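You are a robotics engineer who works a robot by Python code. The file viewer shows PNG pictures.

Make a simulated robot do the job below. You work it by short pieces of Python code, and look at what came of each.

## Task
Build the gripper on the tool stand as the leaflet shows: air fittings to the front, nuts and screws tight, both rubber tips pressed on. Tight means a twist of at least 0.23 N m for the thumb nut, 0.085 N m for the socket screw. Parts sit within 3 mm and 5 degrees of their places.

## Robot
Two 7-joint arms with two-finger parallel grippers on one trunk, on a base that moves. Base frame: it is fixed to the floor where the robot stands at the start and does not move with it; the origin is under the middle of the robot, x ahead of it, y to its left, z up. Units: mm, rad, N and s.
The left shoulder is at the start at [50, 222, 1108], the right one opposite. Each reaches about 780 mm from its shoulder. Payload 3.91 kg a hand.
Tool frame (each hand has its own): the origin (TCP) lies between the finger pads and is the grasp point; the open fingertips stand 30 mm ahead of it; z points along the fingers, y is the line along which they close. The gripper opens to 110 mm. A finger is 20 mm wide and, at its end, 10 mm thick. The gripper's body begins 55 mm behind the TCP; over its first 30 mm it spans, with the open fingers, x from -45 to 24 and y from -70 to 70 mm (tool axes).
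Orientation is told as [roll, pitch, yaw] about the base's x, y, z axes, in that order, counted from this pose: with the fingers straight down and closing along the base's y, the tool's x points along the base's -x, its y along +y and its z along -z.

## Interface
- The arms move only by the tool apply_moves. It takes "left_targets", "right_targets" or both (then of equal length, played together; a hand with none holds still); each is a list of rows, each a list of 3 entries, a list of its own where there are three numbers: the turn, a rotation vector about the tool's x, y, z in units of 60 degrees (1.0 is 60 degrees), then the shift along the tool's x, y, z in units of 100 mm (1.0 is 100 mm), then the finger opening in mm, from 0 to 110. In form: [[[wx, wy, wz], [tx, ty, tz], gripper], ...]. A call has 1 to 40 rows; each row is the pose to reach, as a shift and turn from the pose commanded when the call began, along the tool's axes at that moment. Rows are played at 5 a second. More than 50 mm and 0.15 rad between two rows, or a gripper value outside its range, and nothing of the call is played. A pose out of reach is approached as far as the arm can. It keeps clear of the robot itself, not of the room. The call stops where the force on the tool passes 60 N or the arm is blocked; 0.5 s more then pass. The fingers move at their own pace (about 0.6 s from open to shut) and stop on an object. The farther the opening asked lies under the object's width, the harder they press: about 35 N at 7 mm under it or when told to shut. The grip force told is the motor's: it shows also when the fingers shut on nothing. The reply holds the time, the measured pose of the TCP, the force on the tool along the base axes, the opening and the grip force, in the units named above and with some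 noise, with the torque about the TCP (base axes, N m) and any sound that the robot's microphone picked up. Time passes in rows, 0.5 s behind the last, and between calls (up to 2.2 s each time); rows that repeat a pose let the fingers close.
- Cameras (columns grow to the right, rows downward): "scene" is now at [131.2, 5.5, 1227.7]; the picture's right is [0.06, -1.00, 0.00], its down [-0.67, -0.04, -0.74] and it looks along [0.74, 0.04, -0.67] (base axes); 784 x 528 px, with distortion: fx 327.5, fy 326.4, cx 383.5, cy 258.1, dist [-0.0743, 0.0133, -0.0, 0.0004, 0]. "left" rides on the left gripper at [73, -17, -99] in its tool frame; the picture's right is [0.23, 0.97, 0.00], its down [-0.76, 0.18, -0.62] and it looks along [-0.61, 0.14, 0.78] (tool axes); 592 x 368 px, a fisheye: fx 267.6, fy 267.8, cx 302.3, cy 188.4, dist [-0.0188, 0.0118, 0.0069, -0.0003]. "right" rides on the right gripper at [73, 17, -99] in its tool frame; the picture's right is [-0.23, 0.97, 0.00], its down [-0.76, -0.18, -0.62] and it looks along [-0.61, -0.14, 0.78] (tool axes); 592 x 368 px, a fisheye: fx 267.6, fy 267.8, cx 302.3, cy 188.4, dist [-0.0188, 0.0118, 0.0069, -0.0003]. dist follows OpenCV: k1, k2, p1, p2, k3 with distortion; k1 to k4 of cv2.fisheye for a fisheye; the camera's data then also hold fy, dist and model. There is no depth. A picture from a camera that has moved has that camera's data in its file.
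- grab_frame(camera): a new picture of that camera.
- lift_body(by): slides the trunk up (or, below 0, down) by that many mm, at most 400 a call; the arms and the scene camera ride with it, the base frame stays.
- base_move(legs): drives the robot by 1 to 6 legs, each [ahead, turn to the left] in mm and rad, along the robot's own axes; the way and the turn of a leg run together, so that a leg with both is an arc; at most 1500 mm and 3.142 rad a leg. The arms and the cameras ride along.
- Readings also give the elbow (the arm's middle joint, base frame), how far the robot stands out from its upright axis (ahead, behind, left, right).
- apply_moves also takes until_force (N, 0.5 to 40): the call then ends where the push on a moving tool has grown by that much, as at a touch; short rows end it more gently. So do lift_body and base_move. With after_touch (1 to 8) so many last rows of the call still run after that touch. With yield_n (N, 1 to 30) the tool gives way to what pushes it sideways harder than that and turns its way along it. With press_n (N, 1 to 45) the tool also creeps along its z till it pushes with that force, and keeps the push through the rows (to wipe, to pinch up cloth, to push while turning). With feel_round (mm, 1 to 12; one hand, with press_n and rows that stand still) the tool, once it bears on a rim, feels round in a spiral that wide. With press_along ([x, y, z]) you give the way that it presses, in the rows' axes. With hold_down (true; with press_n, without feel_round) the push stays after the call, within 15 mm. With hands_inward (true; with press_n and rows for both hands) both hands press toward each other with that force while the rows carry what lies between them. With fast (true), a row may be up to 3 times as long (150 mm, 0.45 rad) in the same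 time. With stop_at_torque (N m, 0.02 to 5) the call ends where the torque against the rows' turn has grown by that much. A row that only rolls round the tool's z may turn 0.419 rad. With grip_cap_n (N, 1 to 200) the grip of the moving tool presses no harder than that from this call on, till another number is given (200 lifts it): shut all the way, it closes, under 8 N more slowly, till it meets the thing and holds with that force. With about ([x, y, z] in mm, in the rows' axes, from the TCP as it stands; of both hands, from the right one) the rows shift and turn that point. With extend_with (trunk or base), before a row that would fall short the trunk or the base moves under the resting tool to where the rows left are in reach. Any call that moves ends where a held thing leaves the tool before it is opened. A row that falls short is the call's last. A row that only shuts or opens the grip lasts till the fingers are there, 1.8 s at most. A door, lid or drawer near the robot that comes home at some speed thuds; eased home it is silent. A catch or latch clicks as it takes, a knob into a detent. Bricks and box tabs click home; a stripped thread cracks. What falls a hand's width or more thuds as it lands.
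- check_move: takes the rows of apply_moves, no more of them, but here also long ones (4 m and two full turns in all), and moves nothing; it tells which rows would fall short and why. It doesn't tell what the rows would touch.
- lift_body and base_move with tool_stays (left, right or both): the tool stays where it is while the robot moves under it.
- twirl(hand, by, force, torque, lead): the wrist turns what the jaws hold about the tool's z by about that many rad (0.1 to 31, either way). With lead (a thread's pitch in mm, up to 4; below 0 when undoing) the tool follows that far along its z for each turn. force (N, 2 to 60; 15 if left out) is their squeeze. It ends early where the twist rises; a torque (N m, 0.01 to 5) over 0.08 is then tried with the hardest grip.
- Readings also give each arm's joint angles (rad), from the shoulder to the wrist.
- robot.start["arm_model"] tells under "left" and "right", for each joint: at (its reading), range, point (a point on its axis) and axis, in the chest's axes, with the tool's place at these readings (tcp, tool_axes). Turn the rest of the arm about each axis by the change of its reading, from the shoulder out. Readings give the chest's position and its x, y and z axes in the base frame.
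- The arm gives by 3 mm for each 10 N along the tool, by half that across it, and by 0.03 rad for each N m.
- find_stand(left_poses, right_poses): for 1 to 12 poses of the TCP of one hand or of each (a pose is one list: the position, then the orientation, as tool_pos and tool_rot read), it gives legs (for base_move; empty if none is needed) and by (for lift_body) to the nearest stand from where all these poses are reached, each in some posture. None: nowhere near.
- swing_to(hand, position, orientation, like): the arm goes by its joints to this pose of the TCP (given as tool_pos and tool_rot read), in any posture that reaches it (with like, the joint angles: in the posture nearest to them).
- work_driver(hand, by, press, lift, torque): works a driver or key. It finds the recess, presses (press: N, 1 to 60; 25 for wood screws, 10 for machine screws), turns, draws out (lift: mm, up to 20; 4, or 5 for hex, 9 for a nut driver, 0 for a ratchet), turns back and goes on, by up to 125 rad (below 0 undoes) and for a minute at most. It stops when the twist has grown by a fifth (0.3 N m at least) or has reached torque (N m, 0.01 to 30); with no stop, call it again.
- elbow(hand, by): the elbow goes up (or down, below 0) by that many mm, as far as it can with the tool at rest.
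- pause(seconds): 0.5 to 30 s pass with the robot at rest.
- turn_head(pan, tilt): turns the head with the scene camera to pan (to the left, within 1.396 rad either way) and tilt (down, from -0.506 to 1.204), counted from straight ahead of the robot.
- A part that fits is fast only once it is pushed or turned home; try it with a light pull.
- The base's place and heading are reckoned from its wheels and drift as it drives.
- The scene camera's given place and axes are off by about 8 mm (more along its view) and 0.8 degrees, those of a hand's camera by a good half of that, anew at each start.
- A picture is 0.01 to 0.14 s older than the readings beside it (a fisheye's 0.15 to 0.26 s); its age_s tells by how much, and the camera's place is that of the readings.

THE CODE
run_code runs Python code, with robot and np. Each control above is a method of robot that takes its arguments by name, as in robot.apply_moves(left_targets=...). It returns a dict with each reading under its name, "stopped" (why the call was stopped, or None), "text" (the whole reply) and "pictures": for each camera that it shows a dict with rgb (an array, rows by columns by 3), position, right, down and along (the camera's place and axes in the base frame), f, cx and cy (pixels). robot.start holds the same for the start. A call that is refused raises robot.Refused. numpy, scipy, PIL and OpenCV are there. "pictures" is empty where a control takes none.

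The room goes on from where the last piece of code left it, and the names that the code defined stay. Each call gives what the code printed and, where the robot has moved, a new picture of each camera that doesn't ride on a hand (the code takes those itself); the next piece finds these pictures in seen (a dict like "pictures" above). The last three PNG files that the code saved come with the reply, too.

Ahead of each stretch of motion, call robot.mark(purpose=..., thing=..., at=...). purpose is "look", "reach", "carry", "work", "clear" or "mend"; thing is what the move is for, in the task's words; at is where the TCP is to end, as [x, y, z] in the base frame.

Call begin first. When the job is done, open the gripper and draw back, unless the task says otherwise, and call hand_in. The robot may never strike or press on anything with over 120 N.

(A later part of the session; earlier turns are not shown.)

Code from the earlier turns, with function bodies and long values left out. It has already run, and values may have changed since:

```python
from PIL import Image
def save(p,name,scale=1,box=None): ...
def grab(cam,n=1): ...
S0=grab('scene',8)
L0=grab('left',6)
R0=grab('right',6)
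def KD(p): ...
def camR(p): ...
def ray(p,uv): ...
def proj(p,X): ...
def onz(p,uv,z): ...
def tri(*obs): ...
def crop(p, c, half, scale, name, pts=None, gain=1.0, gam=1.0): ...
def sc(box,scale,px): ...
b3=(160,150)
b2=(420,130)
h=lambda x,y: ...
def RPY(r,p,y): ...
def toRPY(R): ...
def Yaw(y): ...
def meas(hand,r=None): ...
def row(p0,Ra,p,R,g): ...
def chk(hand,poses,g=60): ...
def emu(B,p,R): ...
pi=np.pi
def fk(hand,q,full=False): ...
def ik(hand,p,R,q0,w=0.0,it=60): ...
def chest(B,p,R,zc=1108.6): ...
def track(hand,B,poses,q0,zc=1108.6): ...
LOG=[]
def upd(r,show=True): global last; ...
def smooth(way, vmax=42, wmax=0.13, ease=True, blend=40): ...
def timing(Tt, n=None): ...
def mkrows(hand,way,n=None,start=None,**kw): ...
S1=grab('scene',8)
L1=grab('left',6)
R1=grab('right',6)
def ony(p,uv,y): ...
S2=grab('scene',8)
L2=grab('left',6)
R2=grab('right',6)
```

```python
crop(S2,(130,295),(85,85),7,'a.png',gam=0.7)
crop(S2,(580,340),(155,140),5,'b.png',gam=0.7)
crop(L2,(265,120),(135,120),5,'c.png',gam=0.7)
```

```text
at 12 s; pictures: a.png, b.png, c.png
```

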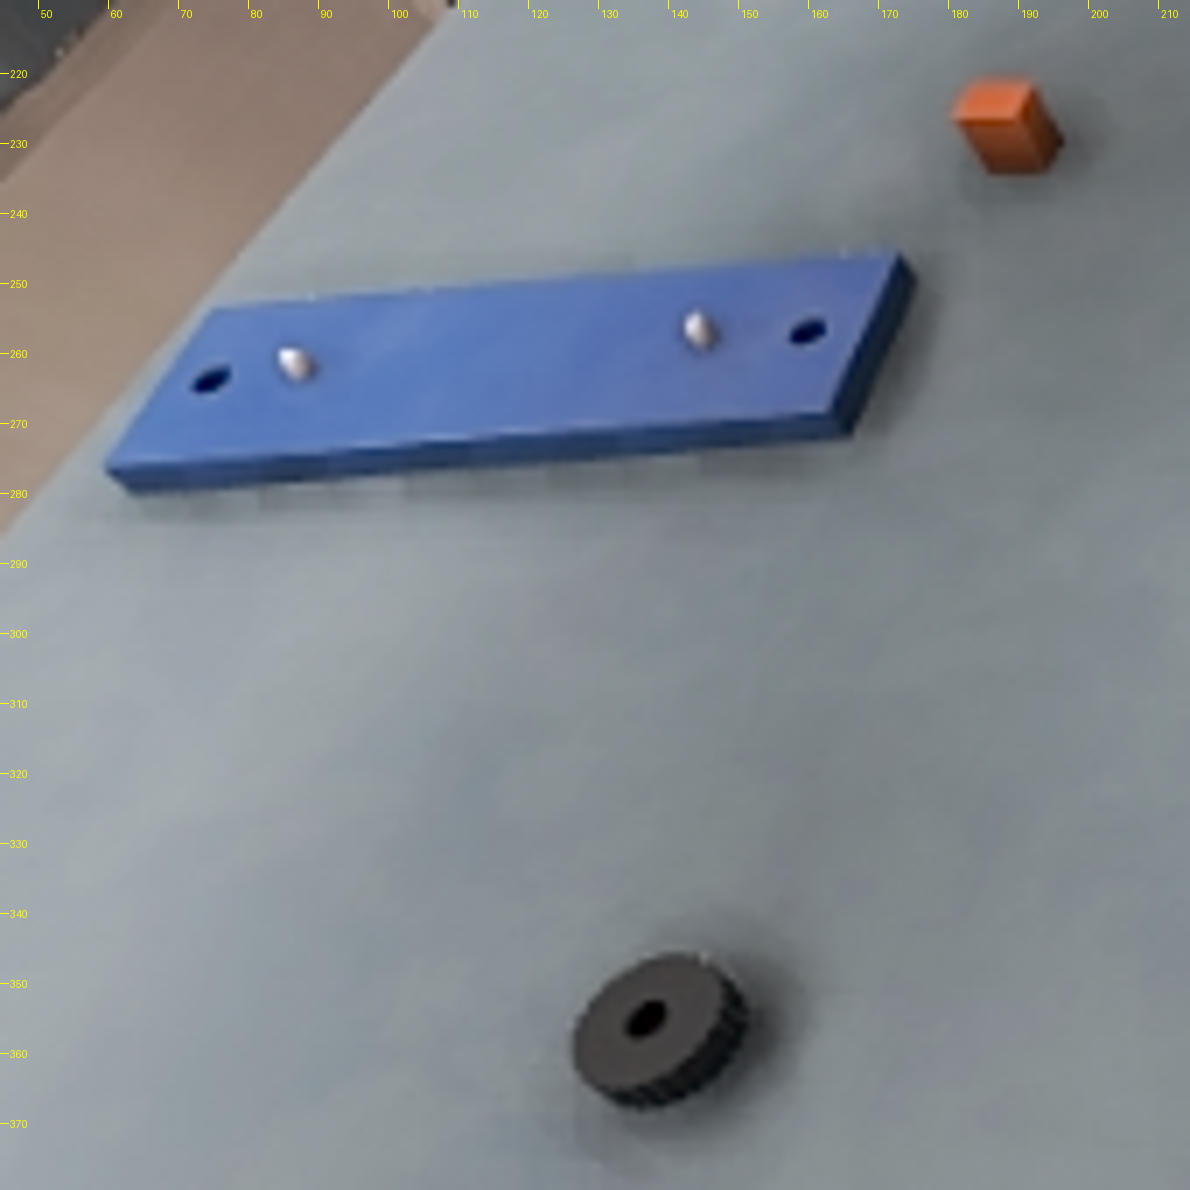

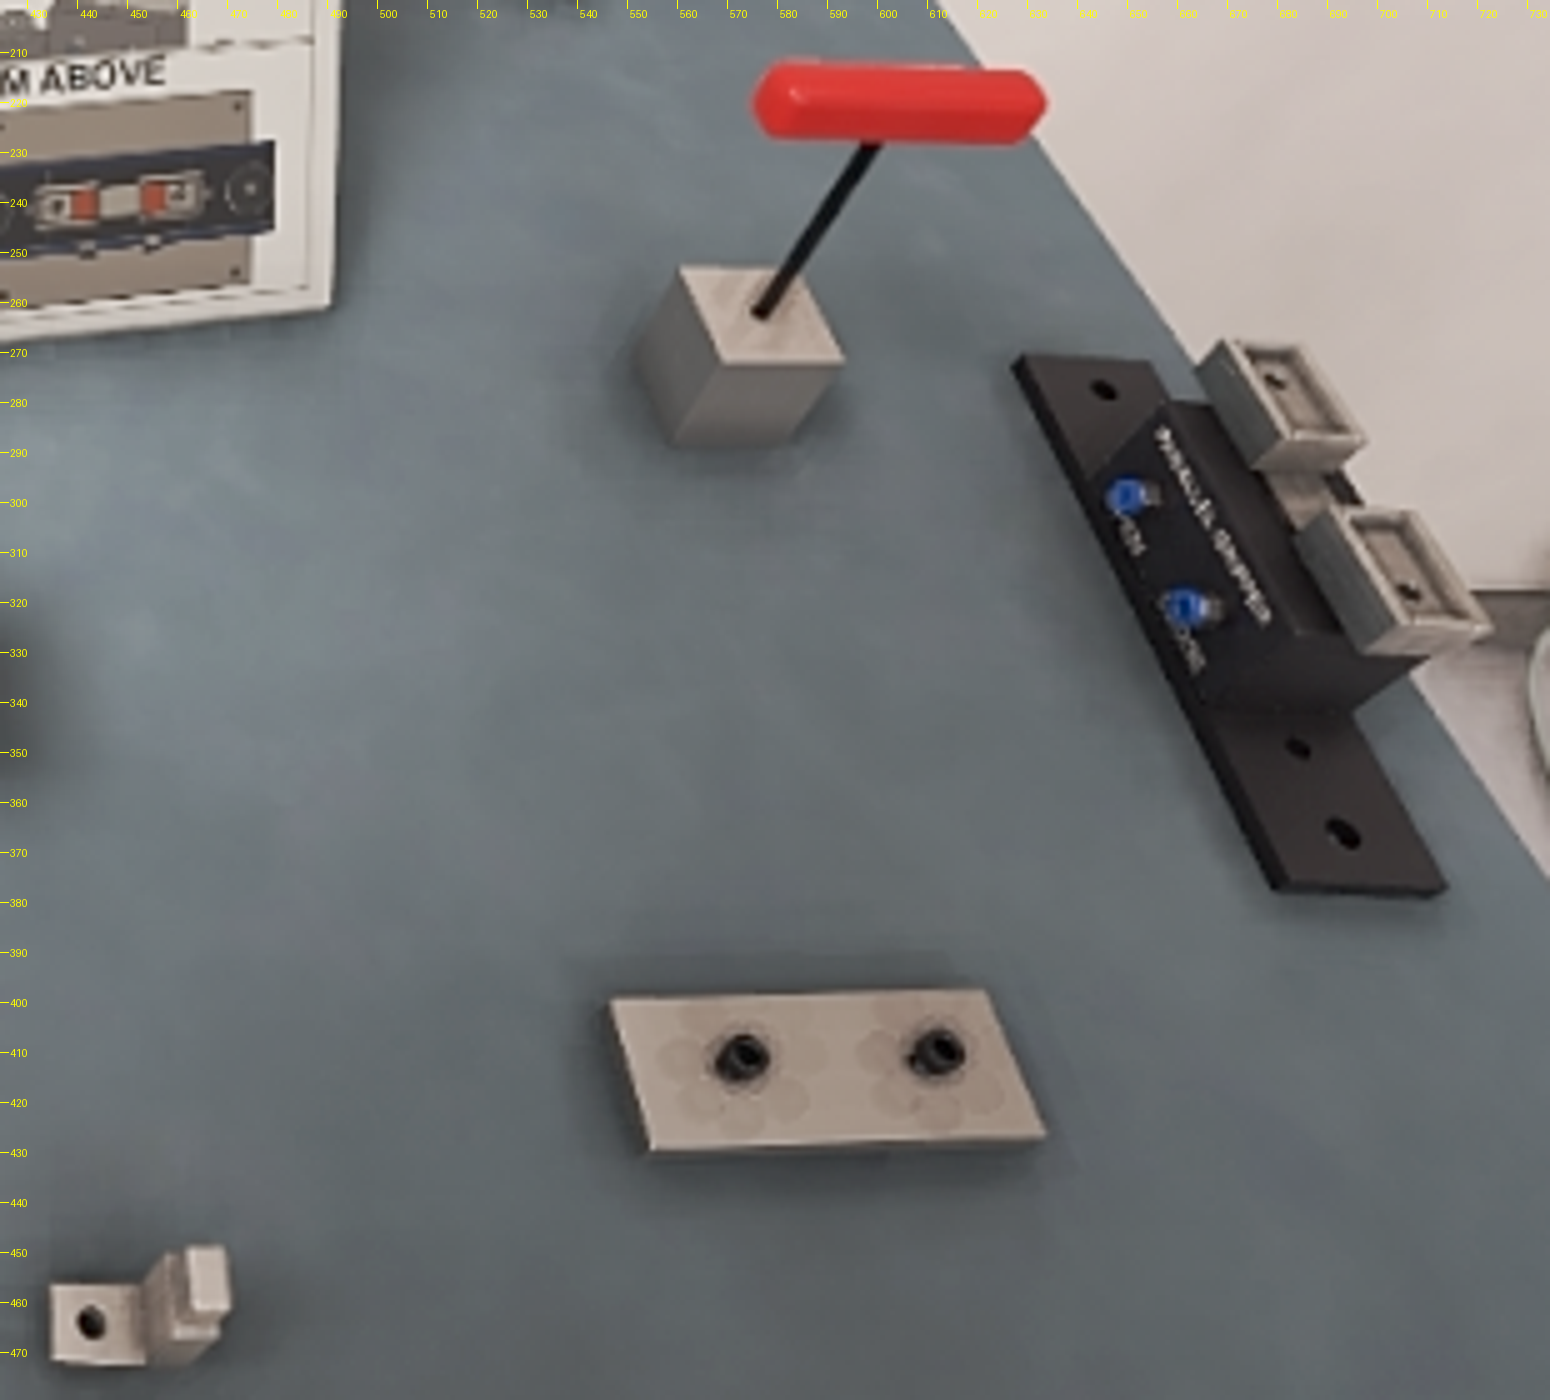

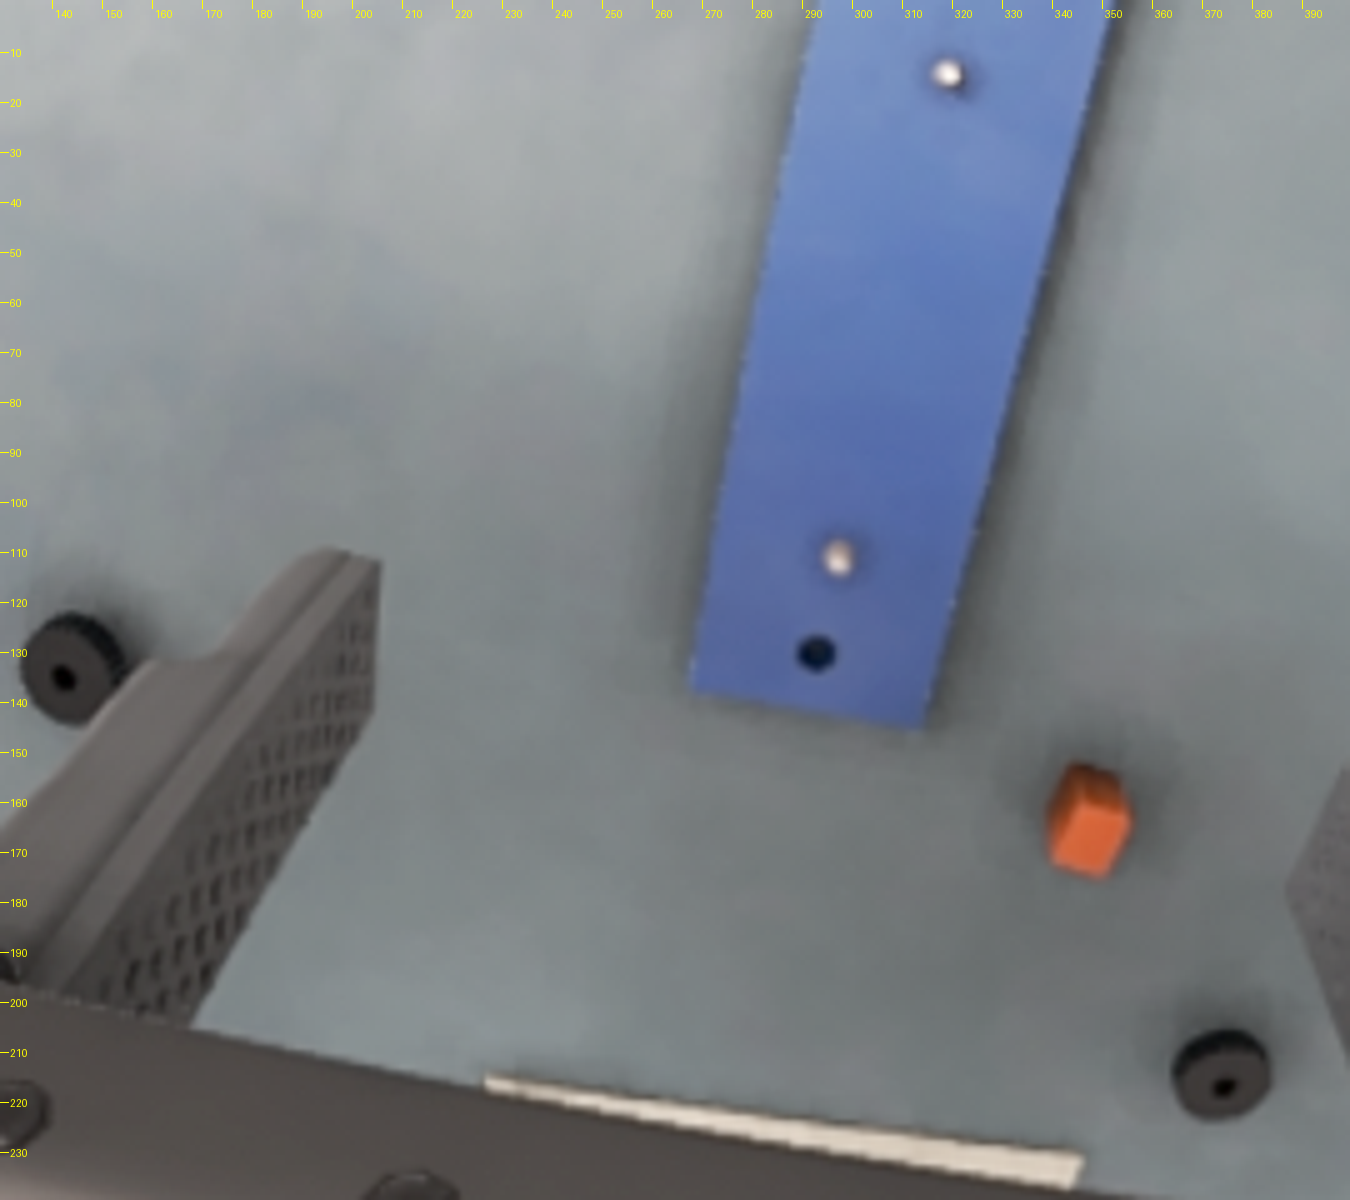

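```python
def tile(ims,name,cols=2):
    w=max(i.width for i in ims);hh=max(i.height for i in ims); n=len(ims); rws=(n+cols-1)//cols
    T=Image.new('RGB',(w*cols,hh*rws))
    for k,i in enumerate(ims): T.paste(i,((k%cols)*w,(k//cols)*hh))
    T.save(name)
MNT={'left':(np.array([73,-17,-99.]),None),'right':(np.array([73,17,-99.]),None)}
for hand,ps,rs in (('left',[L0,L1,L2],[robot.start,LOG[1],LOG[3]]),('right',[R0,R1,R2],[robot.start,LOG[1],LOG[3]])):
    for p,r in zip(ps,rs):
        t,R=meas(hand,r); print(hand,R.T@(p['position']-t),(R.T@camR(p)).T.ravel()*1000)
def toolpts(p,hand,r,X):
    t,R=meas(hand,r); return proj(p,t+np.array(X)@R.T)
Xf=[[10,-55,30],[-10,-55,30],[10,55,30],[-10,55,30]]
a=toolpts(L0,'left',robot.start,Xf); b=toolpts(R0,'right',robot.start,Xf)
tile([crop(L1,(198,127),(30,25),12,None,a,gam=.7),crop(L1,(400,168),(30,25),12,None,a,gam=.7),crop(R2,(205,168),(30,25),12,None,b,gam=.7),crop(R2,(408,130),(30,25),12,None,b,gam=.7)],'a.png')
tile([crop(L0,(60,110),(60,40),6,None,gam=.7),crop(L0,(120,155),(60,40),6,None,gam=.7),crop(R0,(270,135),(60,40),6,None,gam=.7),crop(R0,(385,175),(60,40),6,None,gam=.7),crop(R0,(530,165),(60,60),6,None,gam=.7),crop(L1,(520,235),(60,40),6,None,gam=.7)],'b.png')
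crop(R1,(490,85),(102,85),7,'c.png',gam=.6)
```

```text
left [ 73.62 -16.93 -99.55] [ 228.52  973.53   -1.66 -762.12  177.84 -622.58 -605.88  143.49  782.61]
left [ 73.57 -17.71 -99.77] [ 225.82  974.21    0.65 -762.67  177.3  -621.99 -606.02  140.04  783.05]
left [ 72.7  -17.66 -98.46] [ 227.01  973.93    0.32 -761.42  177.61 -623.4  -607.15  141.26  781.96]
right [ 72.77  15.65 -98.38] [-230.45  973.04   -3.89 -762.78 -183.16 -620.11 -604.25 -139.94  784.49]
right [ 72.    16.18 -98.99] [-226.71  973.91   -0.73 -760.55 -177.44 -624.5  -608.51 -141.04  781.  ]
right [ 71.45  16.22 -98.22] [-227.42  973.77   -1.33 -761.72 -178.76 -622.83 -606.68 -140.66  782.37]
at 12 s; pictures: a.png, c.png
```

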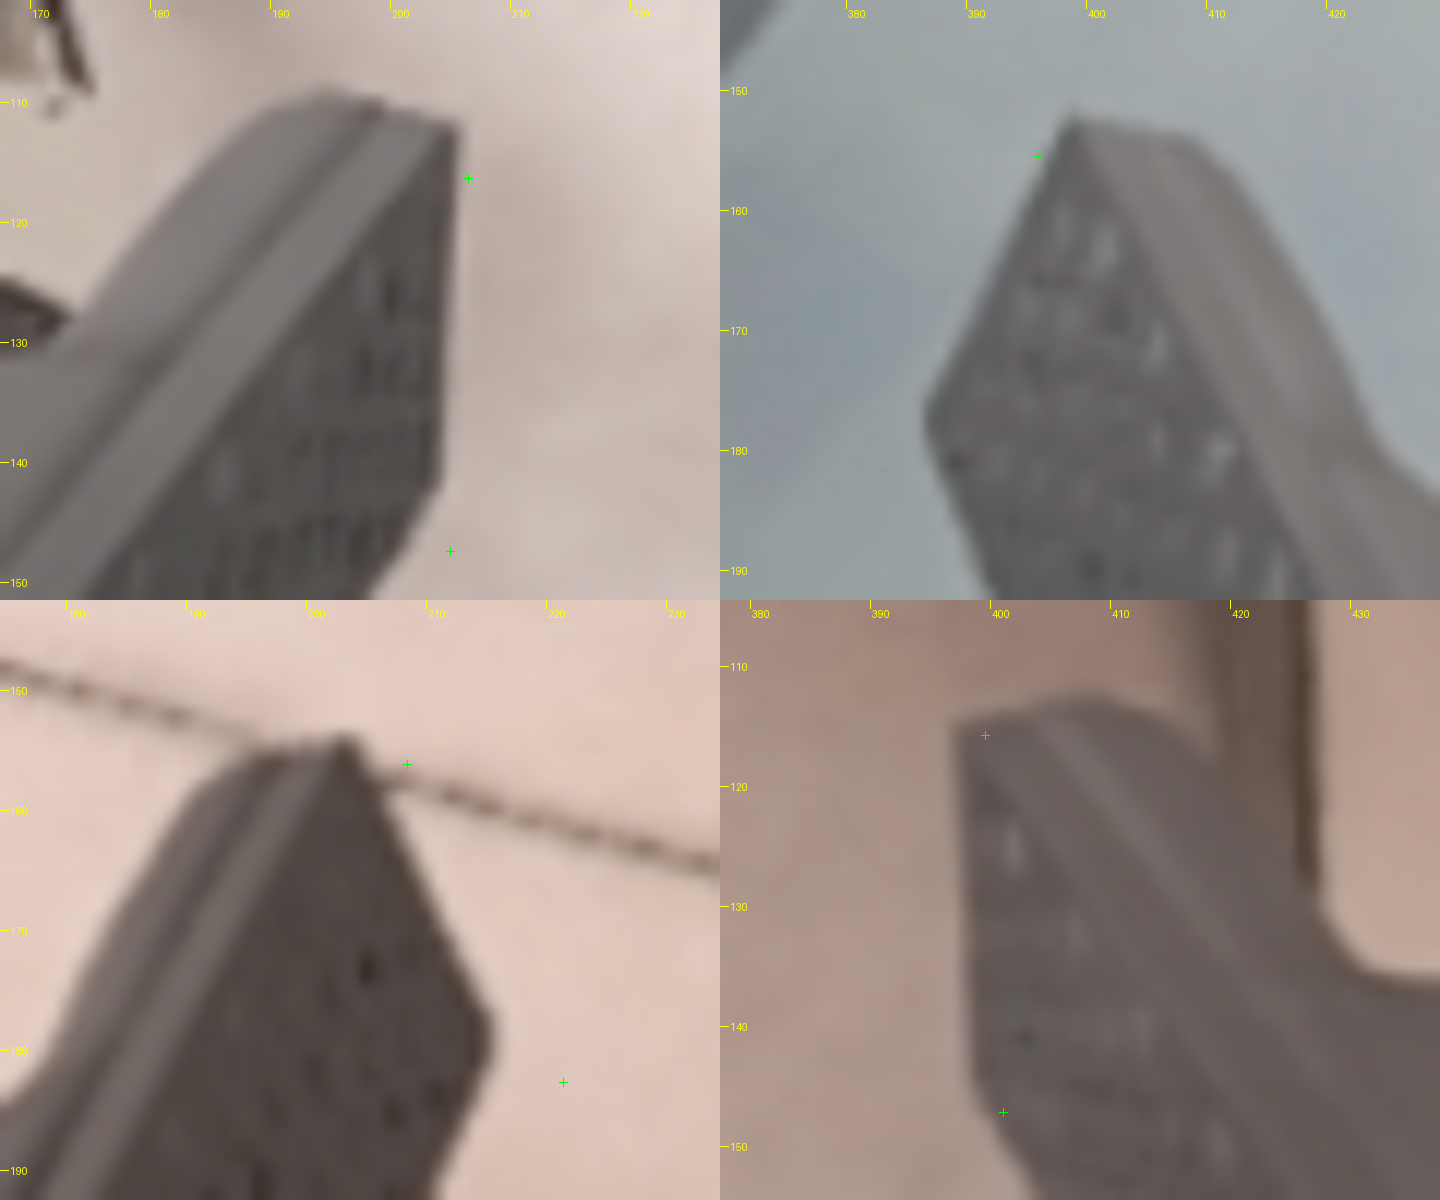

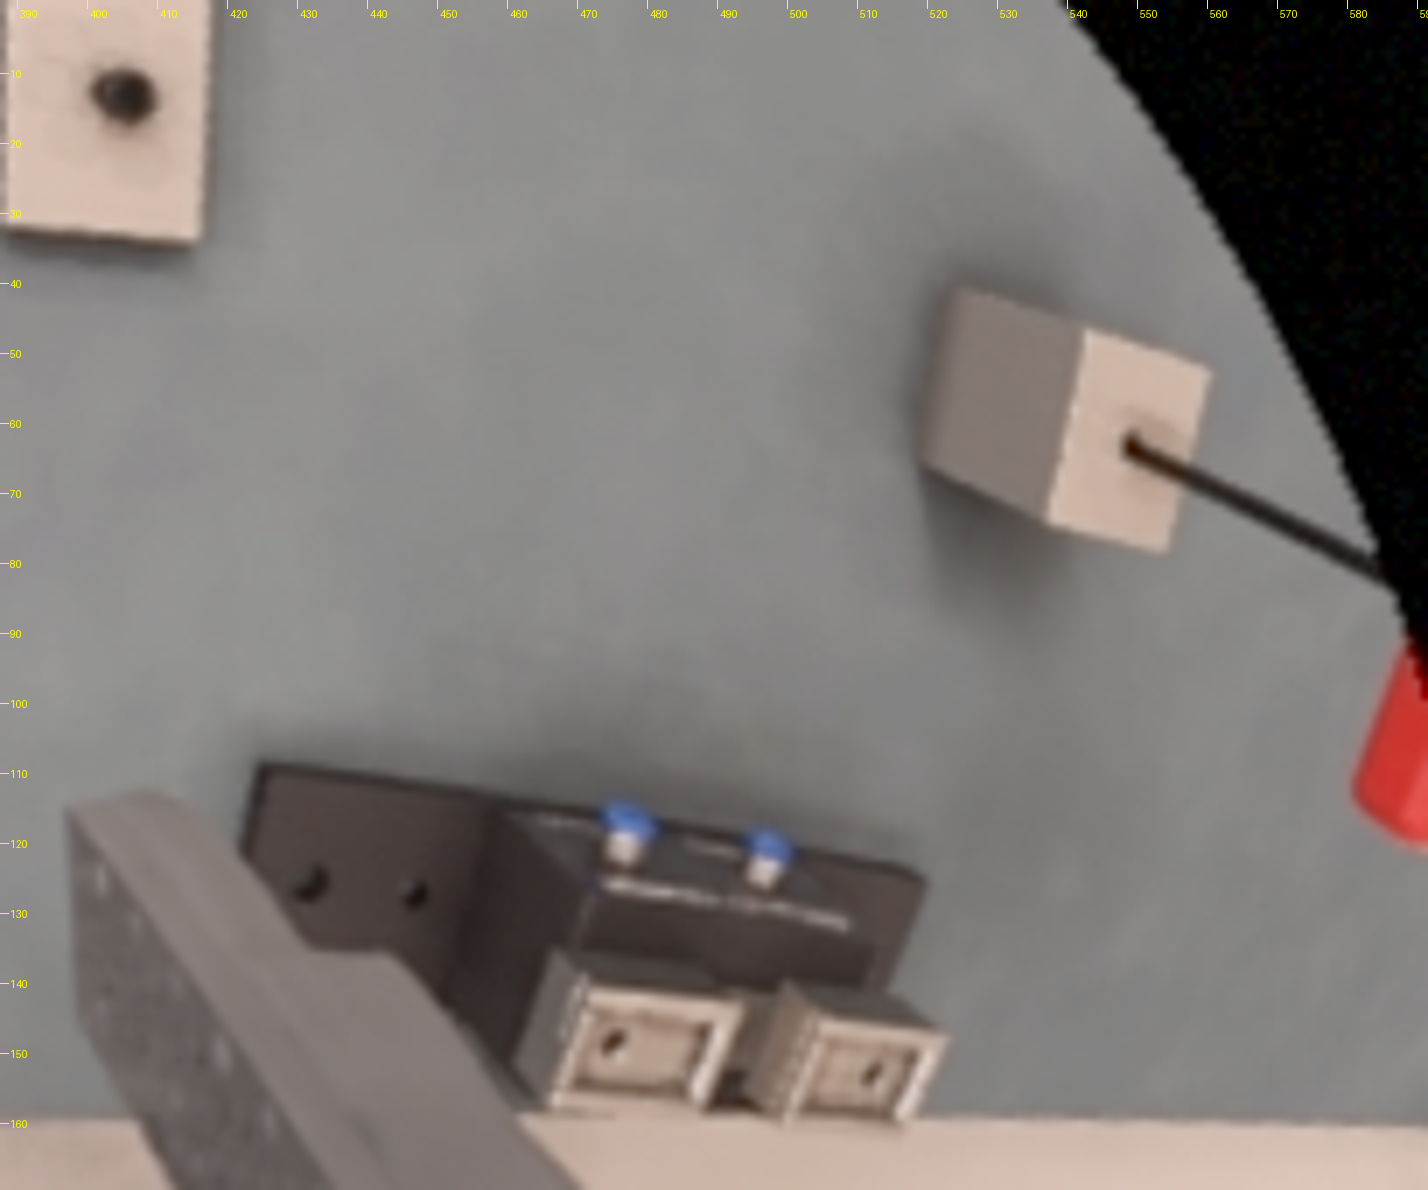

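View /workdir/runs/start0/b.png

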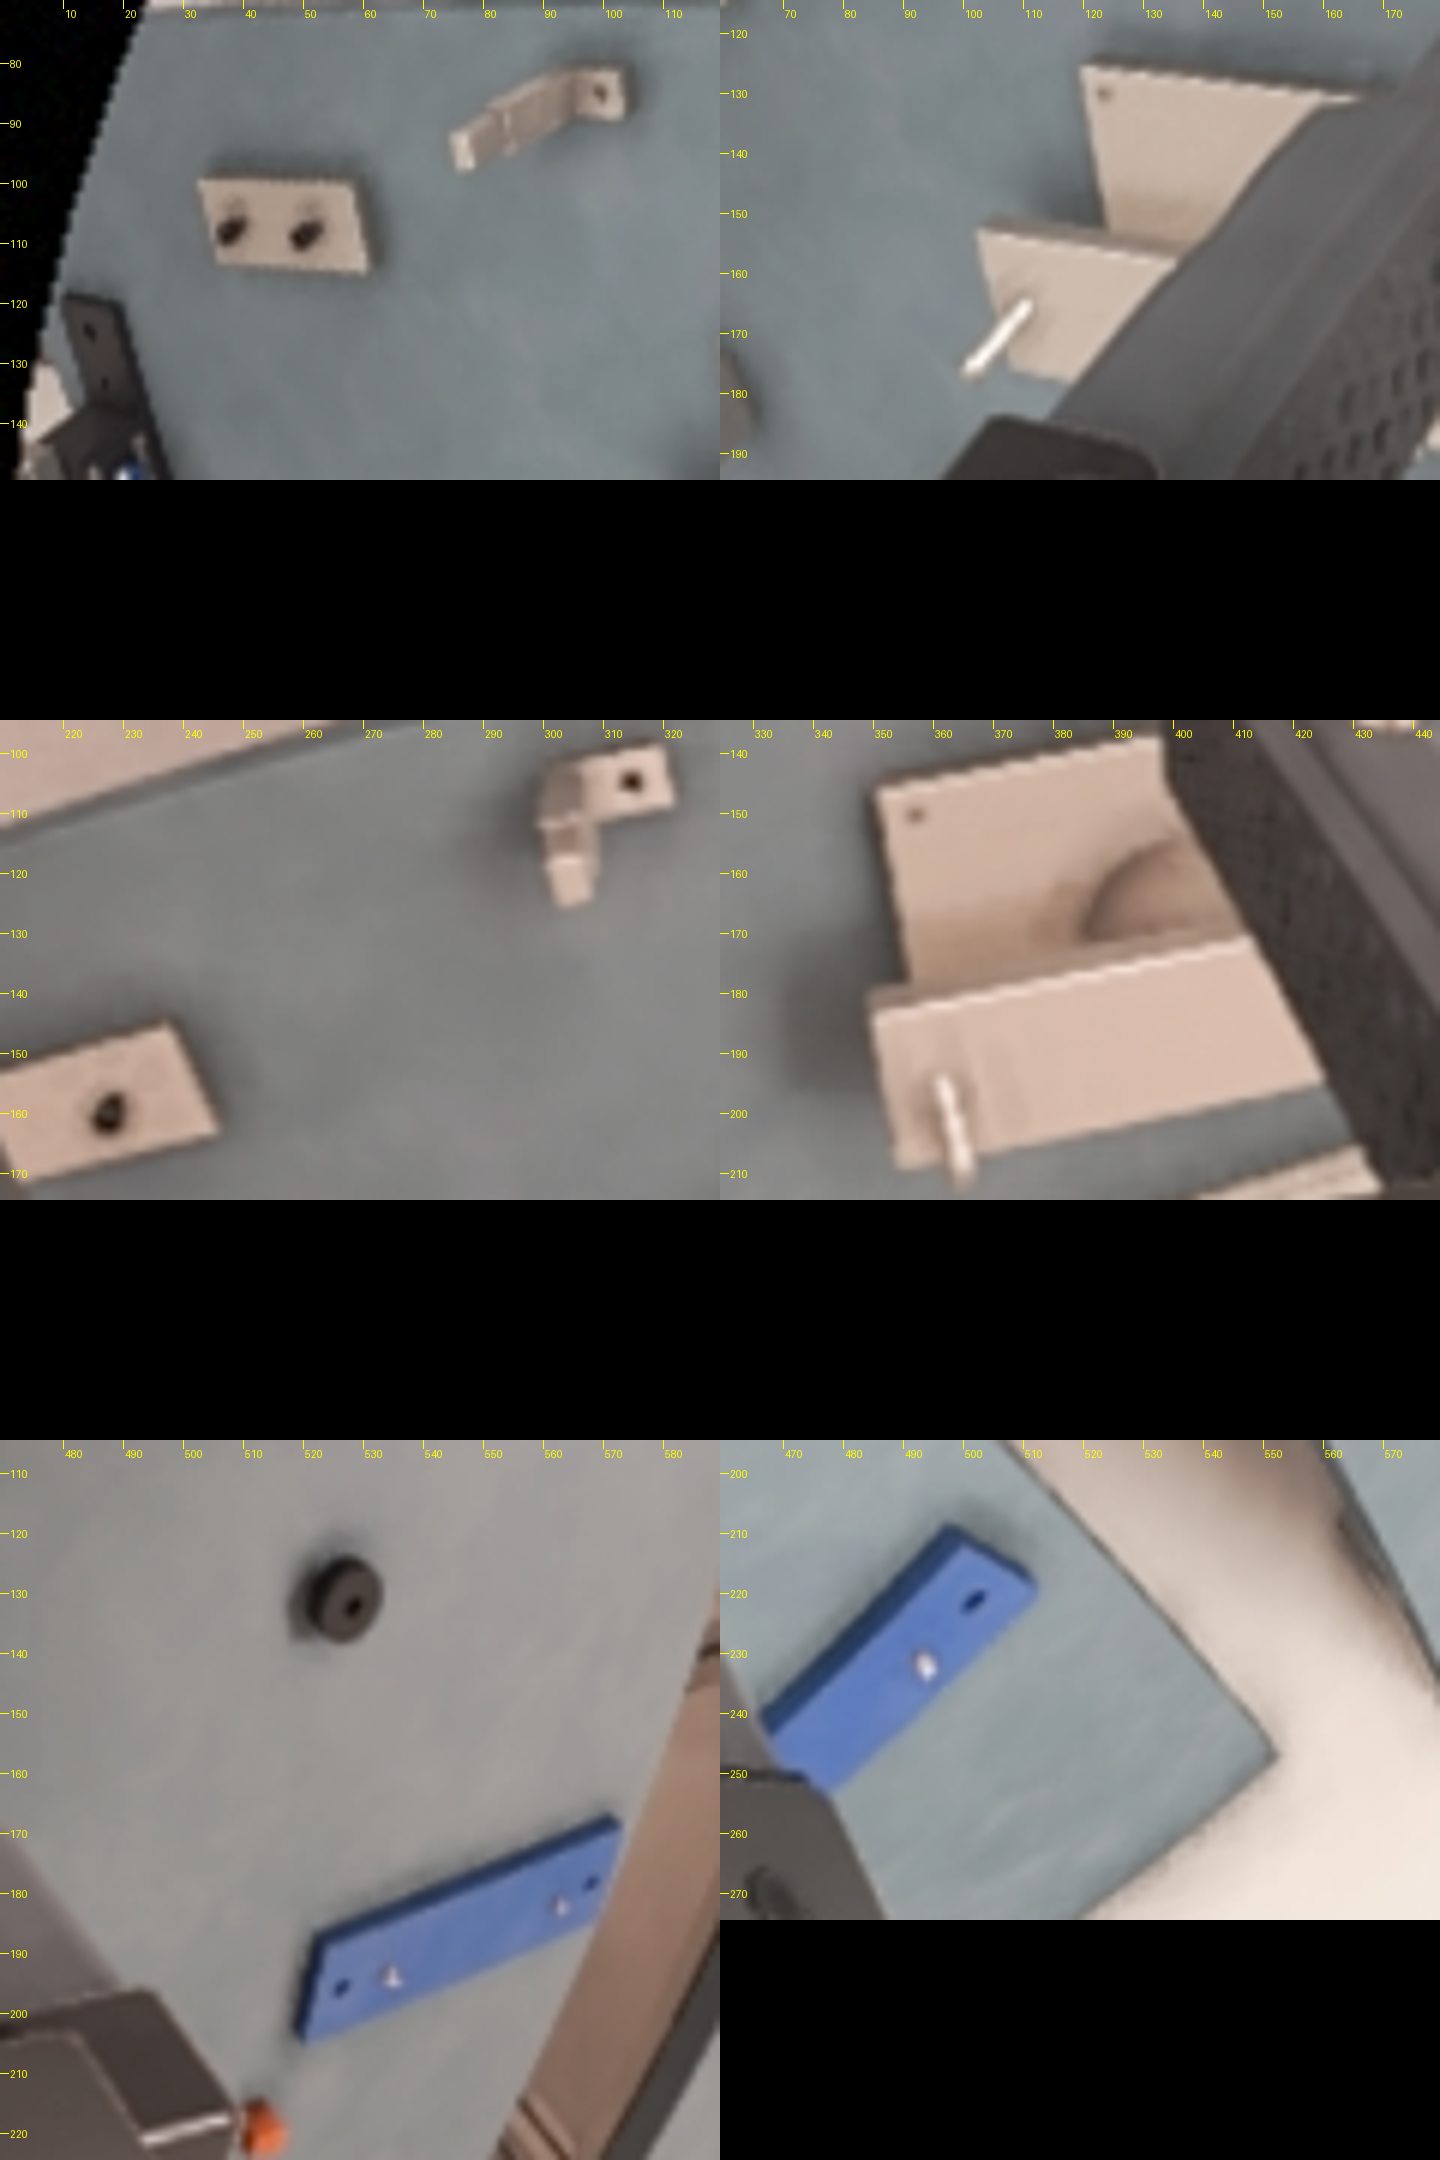

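```python
from scipy.ndimage import map_coordinates, gaussian_filter
PAR={};PRI={};PIC={};OBS={}
def par(n,v,s,keep=False):
    v=np.atleast_1d(np.array(v,float))
    if not(keep and n in PAR): PAR[n]=v.copy()
    PRI[n]=(v.copy(),np.ones_like(v)*s)
def rv(w):
    th=np.sqrt(w[0]**2+w[1]**2+w[2]**2); K=np.array([[0,-w[2],w[1]],[w[2],0,-w[0]],[-w[1],w[0],0]])
    if th<1e-9: return np.eye(3)+K
    return np.eye(3)+np.sin(th)/th*K+(1-np.cos(th))/th**2*K@K
def Rz(a): c,s=np.cos(a),np.sin(a); return np.array([[c,-s,0],[s,c,0],[0,0,1.]])
class Trk(dict):
    def __getitem__(s,k): s.used.add(k); return dict.__getitem__(s,k)
def orth(M): U,_,V=np.linalg.svd(M); return U@V
MR={'left':orth(np.array([[.2273,.9738,0],[-.7618,.1778,-.6229],[-.6066,.1416,.7823]]).T),'right':orth(np.array([[-.2273,.9738,0],[-.7618,-.1778,-.6229],[-.6066,-.1416,.7823]]).T)}
MT={'left':np.array([72.8,-16.9,-99.]),'right':np.array([72.8,16.9,-99.])}
for c,(st,sr) in {'scene':(6,.01),'left':(3,.006),'right':(3,.006)}.items(): par('m_'+c,np.zeros(6),np.array([st]*3+[sr]*3))
STAND=1; SPOS={0:np.zeros(3),1:np.array([339.,0,0])}
par('st0',[0,0,0],np.array([10,10,.02])); par('st1',[0,0,0],np.array([1e-3,1e-3,1e-6]))
def addpic(n,p,cam,stand=None,r=None):
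    PIC[n]=dict(p=p,cam=cam,st=STAND if stand is None else stand,R=orth(camR(p)),t=np.array(p['position'],float),r=r)
    par('n_'+n,np.zeros(6),np.array([.35]*3+[.0013]*3))
def basepose(n,P):   # the nominal camera frame with reading noise and odometry taken out
    c=PIC[n]; e=P['n_'+n]; R=c['R']@rv(e[3:]); t=c['t']+e[:3]
    s=P['st%d'%c['st']]; Z=Rz(s[2]); o=SPOS[c['st']]
    return Z@(t-o)+o+[s[0],s[1],0],Z@R
def campose(n,P):
    t,R=basepose(n,P); m=P['m_'+PIC[n]['cam']]
    return t+R@m[:3],R@rv(m[3:])
def toolpose(n,P=None):
    P=PAR if P is None else P
    t,R=basepose(n,P); hd=PIC[n]['cam']; Rt=R@MR[hd].T
    return t-Rt@MT[hd],Rt
def cam(n):
    t,R=campose(n,PAR); p=dict(PIC[n]['p']); p.update(position=t,right=R[:,0],down=R[:,1],along=R[:,2]); return p
def projc(p,Xc):
    D=p['dist']
    if p['model']=='fisheye':
        r=np.hypot(Xc[:,0],Xc[:,1]); th=np.arctan2(r,Xc[:,2]); t2=th*th; s=th*(1+t2*(D[0]+t2*(D[1]+t2*(D[2]+t2*D[3]))))/np.maximum(r,1e-9)
        x,y=Xc[:,0]*s,Xc[:,1]*s
    else:
        a,b=Xc[:,0]/Xc[:,2],Xc[:,1]/Xc[:,2]; r2=a*a+b*b; k=1+r2*(D[0]+r2*(D[1]+r2*D[4]))
        x=a*k+2*D[2]*a*b+D[3]*(r2+2*a*a); y=b*k+D[2]*(r2+2*b*b)+2*D[3]*a*b
    return np.c_[p['f']*x+p['cx'],p['fy']*y+p['cy']]
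def pj(n,X,P=None):
    t,R=campose(n,PAR if P is None else P); return projc(PIC[n]['p'],(np.reshape(X,(-1,3))-t)@R)
def intool(n,X,P=None):
    t,R=toolpose(n,P); return t+np.reshape(X,(-1,3))@R.T
def opt(n,key,fn,uv,s=0.4):
    uv=np.reshape(uv,(-1,2)).astype(float)
    OBS[(n,key)]=lambda P:((pj(n,fn(P),P)-uv)/s).ravel()
def solve(it=6,free=None,verbose=True):
    names=[k for k in PAR if free is None or free(k)]; off={};N=0
    for k in names: off[k]=N;N+=len(PAR[k])
    for i in range(it):
        H=np.zeros((N,N));g=np.zeros(N);tot=0;cnt=0
        for k in names:
            m,s=PRI[k]; ix=np.arange(off[k],off[k]+len(m)); H[ix,ix]+=1/s**2; g[ix]+=(PAR[k]-m)/s**2
        for key,f in OBS.items():
            T=Trk(PAR);T.used=set(); r0=f(T); us=[k for k in T.used if k in off]
            if not us or len(r0)==0: continue
            w=1/np.sqrt(1+(r0/2)**2); J=[];ix=[]
            Q=dict(PAR)
            for k in us:
                for j in range(len(PAR[k])):
                    v=PAR[k].copy();v[j]+=1e-5;Q[k]=v;J.append((f(Q)-r0)/1e-5);ix.append(off[k]+j)
                Q[k]=PAR[k]
            J=np.array(J).T*w[:,None]; H[np.ix_(ix,ix)]+=J.T@J; g[ix]+=J.T@(r0*w); tot+=np.sum((r0*w)**2);cnt+=len(r0)
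        d=-np.linalg.solve(H,g)
        for k in names: PAR[k]=PAR[k]+d[off[k]:off[k]+len(PAR[k])]
    C=np.linalg.inv(H); global SD,COV,OFF; COV=C;OFF=off
    SD={k:np.sqrt(np.diag(C))[off[k]:off[k]+len(PAR[k])] for k in names}
    if verbose: print('rms',np.sqrt(tot/max(cnt,1)),'n',cnt,'step',abs(d).max())
def show(*ks):
    for k in ks: print(k,np.array2string(PAR[k],precision=4 if k[:2] in('m_','n_','st') else 3),'+-',np.array2string(SD[k],precision=4 if k[:2] in('m_','n_') else 3) if k in SD else '')
def worst(m=10,pic=None):
    a=sorted([(float(np.sqrt(np.mean(f(PAR)**2))),k) for k,f in OBS.items() if len(f(PAR)) and (pic is None or k[0] in pic)],key=lambda x:-x[0])
    print([(round(x,1),k) for x,k in a[:m]])
def blob(n,uv,rad=4,dark=True):
    g=PIC[n]['p']['rgb'].astype(float).mean(2); g=g if dark else 255-g
    c=np.array(uv,float)
    for i in range(6):
        yy,xx=np.mgrid[-rad-1:rad+1.01:.25,-rad-1:rad+1.01:.25]; v=map_coordinates(g,[yy+c[1],xx+c[0]],order=1); rr=np.hypot(xx,yy)
        bg=np.percentile(v[(rr>rad-1)&(rr<rad+.5)],35); lo=v[rr<rad].min()
        w=np.clip((bg-v)/(bg-lo+1e-6)-.3,0,.4)*(rr<rad)
        c=c+[np.sum(w*xx)/w.sum(),np.sum(w*yy)/w.sum()]
    return c
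for n,p,c,st in [('S0',S0,'scene',0),('S1',S1,'scene',0),('L0',L0,'left',0),('R0',R0,'right',0),('L1',L1,'left',0),('R1',R1,'right',0),('S2',S2,'scene',1),('L2',L2,'left',1),('R2',R2,'right',1)]: addpic(n,p,c,st)
par('zt',790,20)
def loc(pose,X,z=0):  # pose x,y,yaw ; local X has long axis along y
    return np.reshape(np.array(X,float),(-1,3))@Rz(pose[2]).T+[pose[0],pose[1],z]
big=np.array([100,100,1.])
par('plate',[811,487,.13],big); par('pl_d',[190,50,10,80,58],10) # L W H hole pin
par('body',[735,-437,-pi/2+.03],big); par('bd_d',[184,42,6,33,60],10) # L W H jawhole, jaw floor z
par('stand',[673,56,.03],big); par('sd_d',[186,54,62,160,120,8,70,50],10) # L W ztop baseL baseW baseH holey holex
par('nut1',[642,349],100);par('nut2',[982,322],100);par('nut_d',[10,13],5)
par('f1',[534,-72,.03],big);par('f2',[1037,-314,pi],big);par('f_h',7,5)
par('table',[820,54,.03],big);par('tb_d',[325,550],30)
plH=lambda s:(lambda P:loc(P['plate'],[0,s*P['pl_d'][3],P['pl_d'][2]],P['zt'][0]))
bdH=lambda s,k=3:(lambda P:loc(P['body'],[0,s*P['pl_d'][k],P['bd_d'][2]],P['zt'][0]))
jwH=lambda s:(lambda P:loc(P['body'],[0,s*P['bd_d'][3],P['bd_d'][4]],P['zt'][0]))
sdH=lambda s:(lambda P:loc(P['stand'],[-P['sd_d'][7],s*P['sd_d'][6],P['sd_d'][5]],P['zt'][0]))
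nutH=lambda k:(lambda P:np.r_[P[k],P['zt'][0]+P['nut_d'][0]])
fH=lambda k:(lambda P:np.r_[P[k][:2],P['zt'][0]+P['f_h'][0]])
tbC=lambda a,b:(lambda P:loc(P['table'],[a*P['tb_d'][0],b*P['tb_d'][1],0],P['zt'][0]))
def ob(n,key,fn,uv,rad=None,s=.35):
    if rad: 
        u=blob(n,uv,rad)
        if np.linalg.norm(u-uv)>1.2: print('moved',n,key,uv,u)
        uv=u
    opt(n,key,fn,uv,s)
ob('S0','plR',plH(-1),sc(b3,6,(490,272)),3);ob('S0','plL',plH(1),sc(b3,6,(119,292)),3)
ob('R0','plR',plH(-1),(526.5,195.7),2.5);ob('R0','plL',plH(1),(567.9,178.4),2.2);ob('L1','plL',plH(1),(501.9,221.2),3)
ob('S2','plR',plH(-1),(159.9,257),4);ob('S2','plL',plH(1),(74.6,263.8),4);ob('L2','plR',plH(-1),(292.8,130.2),6)
ob('S0','n1',nutH('nut1'),sc(b3,6,(456,543)));ob('L0','n1',nutH('nut1'),(300.5,169),3.5);ob('R0','n1',nutH('nut1'),(528.3,132.2),2.2);ob('S2','n1',nutH('nut1'),(136.8,355),4.5);ob('L2','n1',nutH('nut1'),(142.3,135),4)
ob('S0','n2',nutH('nut2'),sc(b3,6,(791,99)),s=.8);ob('L2','n2',nutH('nut2'),(374.5,217),3.5)
ob('S0','f1',fH('f1'),sc(b2,7,(144,1107)),2.5);ob('L0','f1',fH('f1'),(99.5,85),2);ob('R0','f1',fH('f1'),(314.6,104.8),3);ob('S2','f1',fH('f1'),(442.8,464),4.5)
# body: local +y = towards base +x
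ob('S0','bN',bdH(-1),sc(b2,7,(1338,853)),3);ob('S0','bF',bdH(1),sc(b2,7,(1143,555)),2.5);ob('S2','bN',bdH(-1),(693.2,366.2),5);ob('S2','bF',bdH(1),(645.3,277.5),4)
ob('R2','bN',bdH(-1),(238.6,71.2),5);ob('R2','bF',bdH(1),(368.6,47.8),5);ob('R1','bN',bdH(-1),(432,125.6),s=.7);ob('L0','bN',bdH(-1),(14.5,124.6),s=.6)
ob('S2','bn',bdH(-1,4),(684.1,349),3.5);ob('R1','bn',bdH(-1,4),(446.8,127.4),s=.6)
ob('R2','jN',jwH(-1),(265.9,74.4),4.5);ob('R2','jF',jwH(1),(338.9,61),4.5);ob('R1','jN',jwH(-1),(475.2,148.5),2.5);ob('R1','jF',jwH(1),(512.3,153),2.3);ob('S2','jN',jwH(-1),(706.5,317.8),s=.6);ob('S2','jF',jwH(1),(679.6,275.7),s=.6)
ob('S0','sR',sdH(-1),sc(b3,6,(1503,618)),2.3);ob('S0','sL',sdH(1),sc(b3,6,(1074,610)),2.3);ob('S2','sR',sdH(-1),(397.1,382.7),3);ob('S2','sL',sdH(1),(287.8,380.6),3);ob('L0','sR',sdH(-1),(123.6,130),2.3);ob('R0','sR',sdH(-1),(357.1,150.2),2.5)
for n,a,b,uv in [('S0',-1,1,(84,293)),('S0',-1,-1,(679,307)),('S0',1,1,(220,149)),('R0',-1,-1,h(221,314)),('L1',1,1,(552.6,247)),('S2',1,1,h(299,333)),('S2',1,-1,h(1174,332)),('L2',1,1,h(1096,183)),('R2',-1,-1,h(351,279)),('R1',-1,-1,h(673,321)),('R2',1,-1,h(1134,128))]:
    ob(n,'tb%d%d'%(a,b),tbC(a,b),uv,s=1.2)
par('fing',[10,30],np.array([.5,.5]))
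def fingobs(n,uvs,w=110):
    opt(n,'fing',lambda P:intool(n,[[sx*P['fing'][0],sy*w/2,P['fing'][1]] for sy in(-1,1) for sx in(1,-1)],P),uvs,.4)
fingobs('L1',[(205.9,111.8),(204.2,142.0),(398.6,151.6),(386.0,177.2)])
fingobs('R2',[(203.6,153.3),(215.9,179.0),(396.8,114.6),(398.6,145.3)])
solve(8); worst(12); show(*[k for k in PAR if k[:2]!='n_'])
```

```text
rms 0.4181484085441389 n 120 step 0.0004362564754722329
[(1.7, ('S0', 'bF')), (1.6, ('S0', 'tb-1-1')), (1.2, ('R0', 'tb-1-1')), (0.8, ('R2', 'tb-1-1')), (0.8, ('R1', 'jF')), (0.7, ('R1', 'tb-1-1')), (0.6, ('L1', 'fing')), (0.6, ('S0', 'n1')), (0.5, ('S0', 'plR')), (0.5, ('L0', 'n1')), (0.5, ('R2', 'bF')), (0.5, ('S0', 'tb11'))]
m_scene [-4.5126  1.4642 -4.3898  0.0108 -0.0051  0.0025] +- [1.3092 1.4206 0.7993 0.0022 0.0018 0.0015]
m_left [ 1.0063  2.6047  2.3587  0.0045 -0.0068 -0.0021] +- [0.3441 0.545  0.5011 0.003  0.0019 0.0014]
m_right [ 1.8549  0.5599  2.4772  0.0006 -0.0005 -0.008 ] +- [0.3458 0.5133 0.5013 0.0027 0.0019 0.0013]
st0 [-2.681   1.7565 -0.0024] +- [0.782 1.327 0.002]
st1 [ 0. -0.  0.] +- [0.001 0.001 0.   ]
zt [795.28] +- [1.652]
plate [811.574 496.612   0.139] +- [0.83  0.742 0.006]
pl_d [190.     50.     14.339  80.165  54.022] +- [10.    10.     1.559  0.259  0.54 ]
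body [ 730.616 -430.088   -1.616] +- [0.571 0.736 0.003]
bd_d [184.     42.      8.655  37.028  66.591] +- [10.    10.     1.644  0.247  1.622]
stand [667.3078  62.7375   0.0263] +- [9.977 0.921 0.004]
sd_d [186.     54.     62.    160.    120.     13.23   71.264  50.055] +- [10.    10.    10.    10.    10.     1.685  0.32   9.95 ]
nut1 [635.713 354.851] +- [0.766 0.777]
nut2 [979.62  328.686] +- [1.164 1.12 ]
nut_d [17.42 13.  ] +- [1.562 5.   ]
f1 [527.3   -62.449   0.03 ] +- [0.682 0.985 1.   ]
f2 [1037.    -314.       3.142] +- [100. 100.   1.]
f_h [11.249] +- [1.729]
table [829.002  66.771   0.028] +- [1.696 1.129 0.002]
tb_d [329.589 550.068] +- [1.43  1.473]
fing [ 9.546 29.963] +- [0.094 0.485]
at 12 s; pictures: none, as the robot has not moved
```

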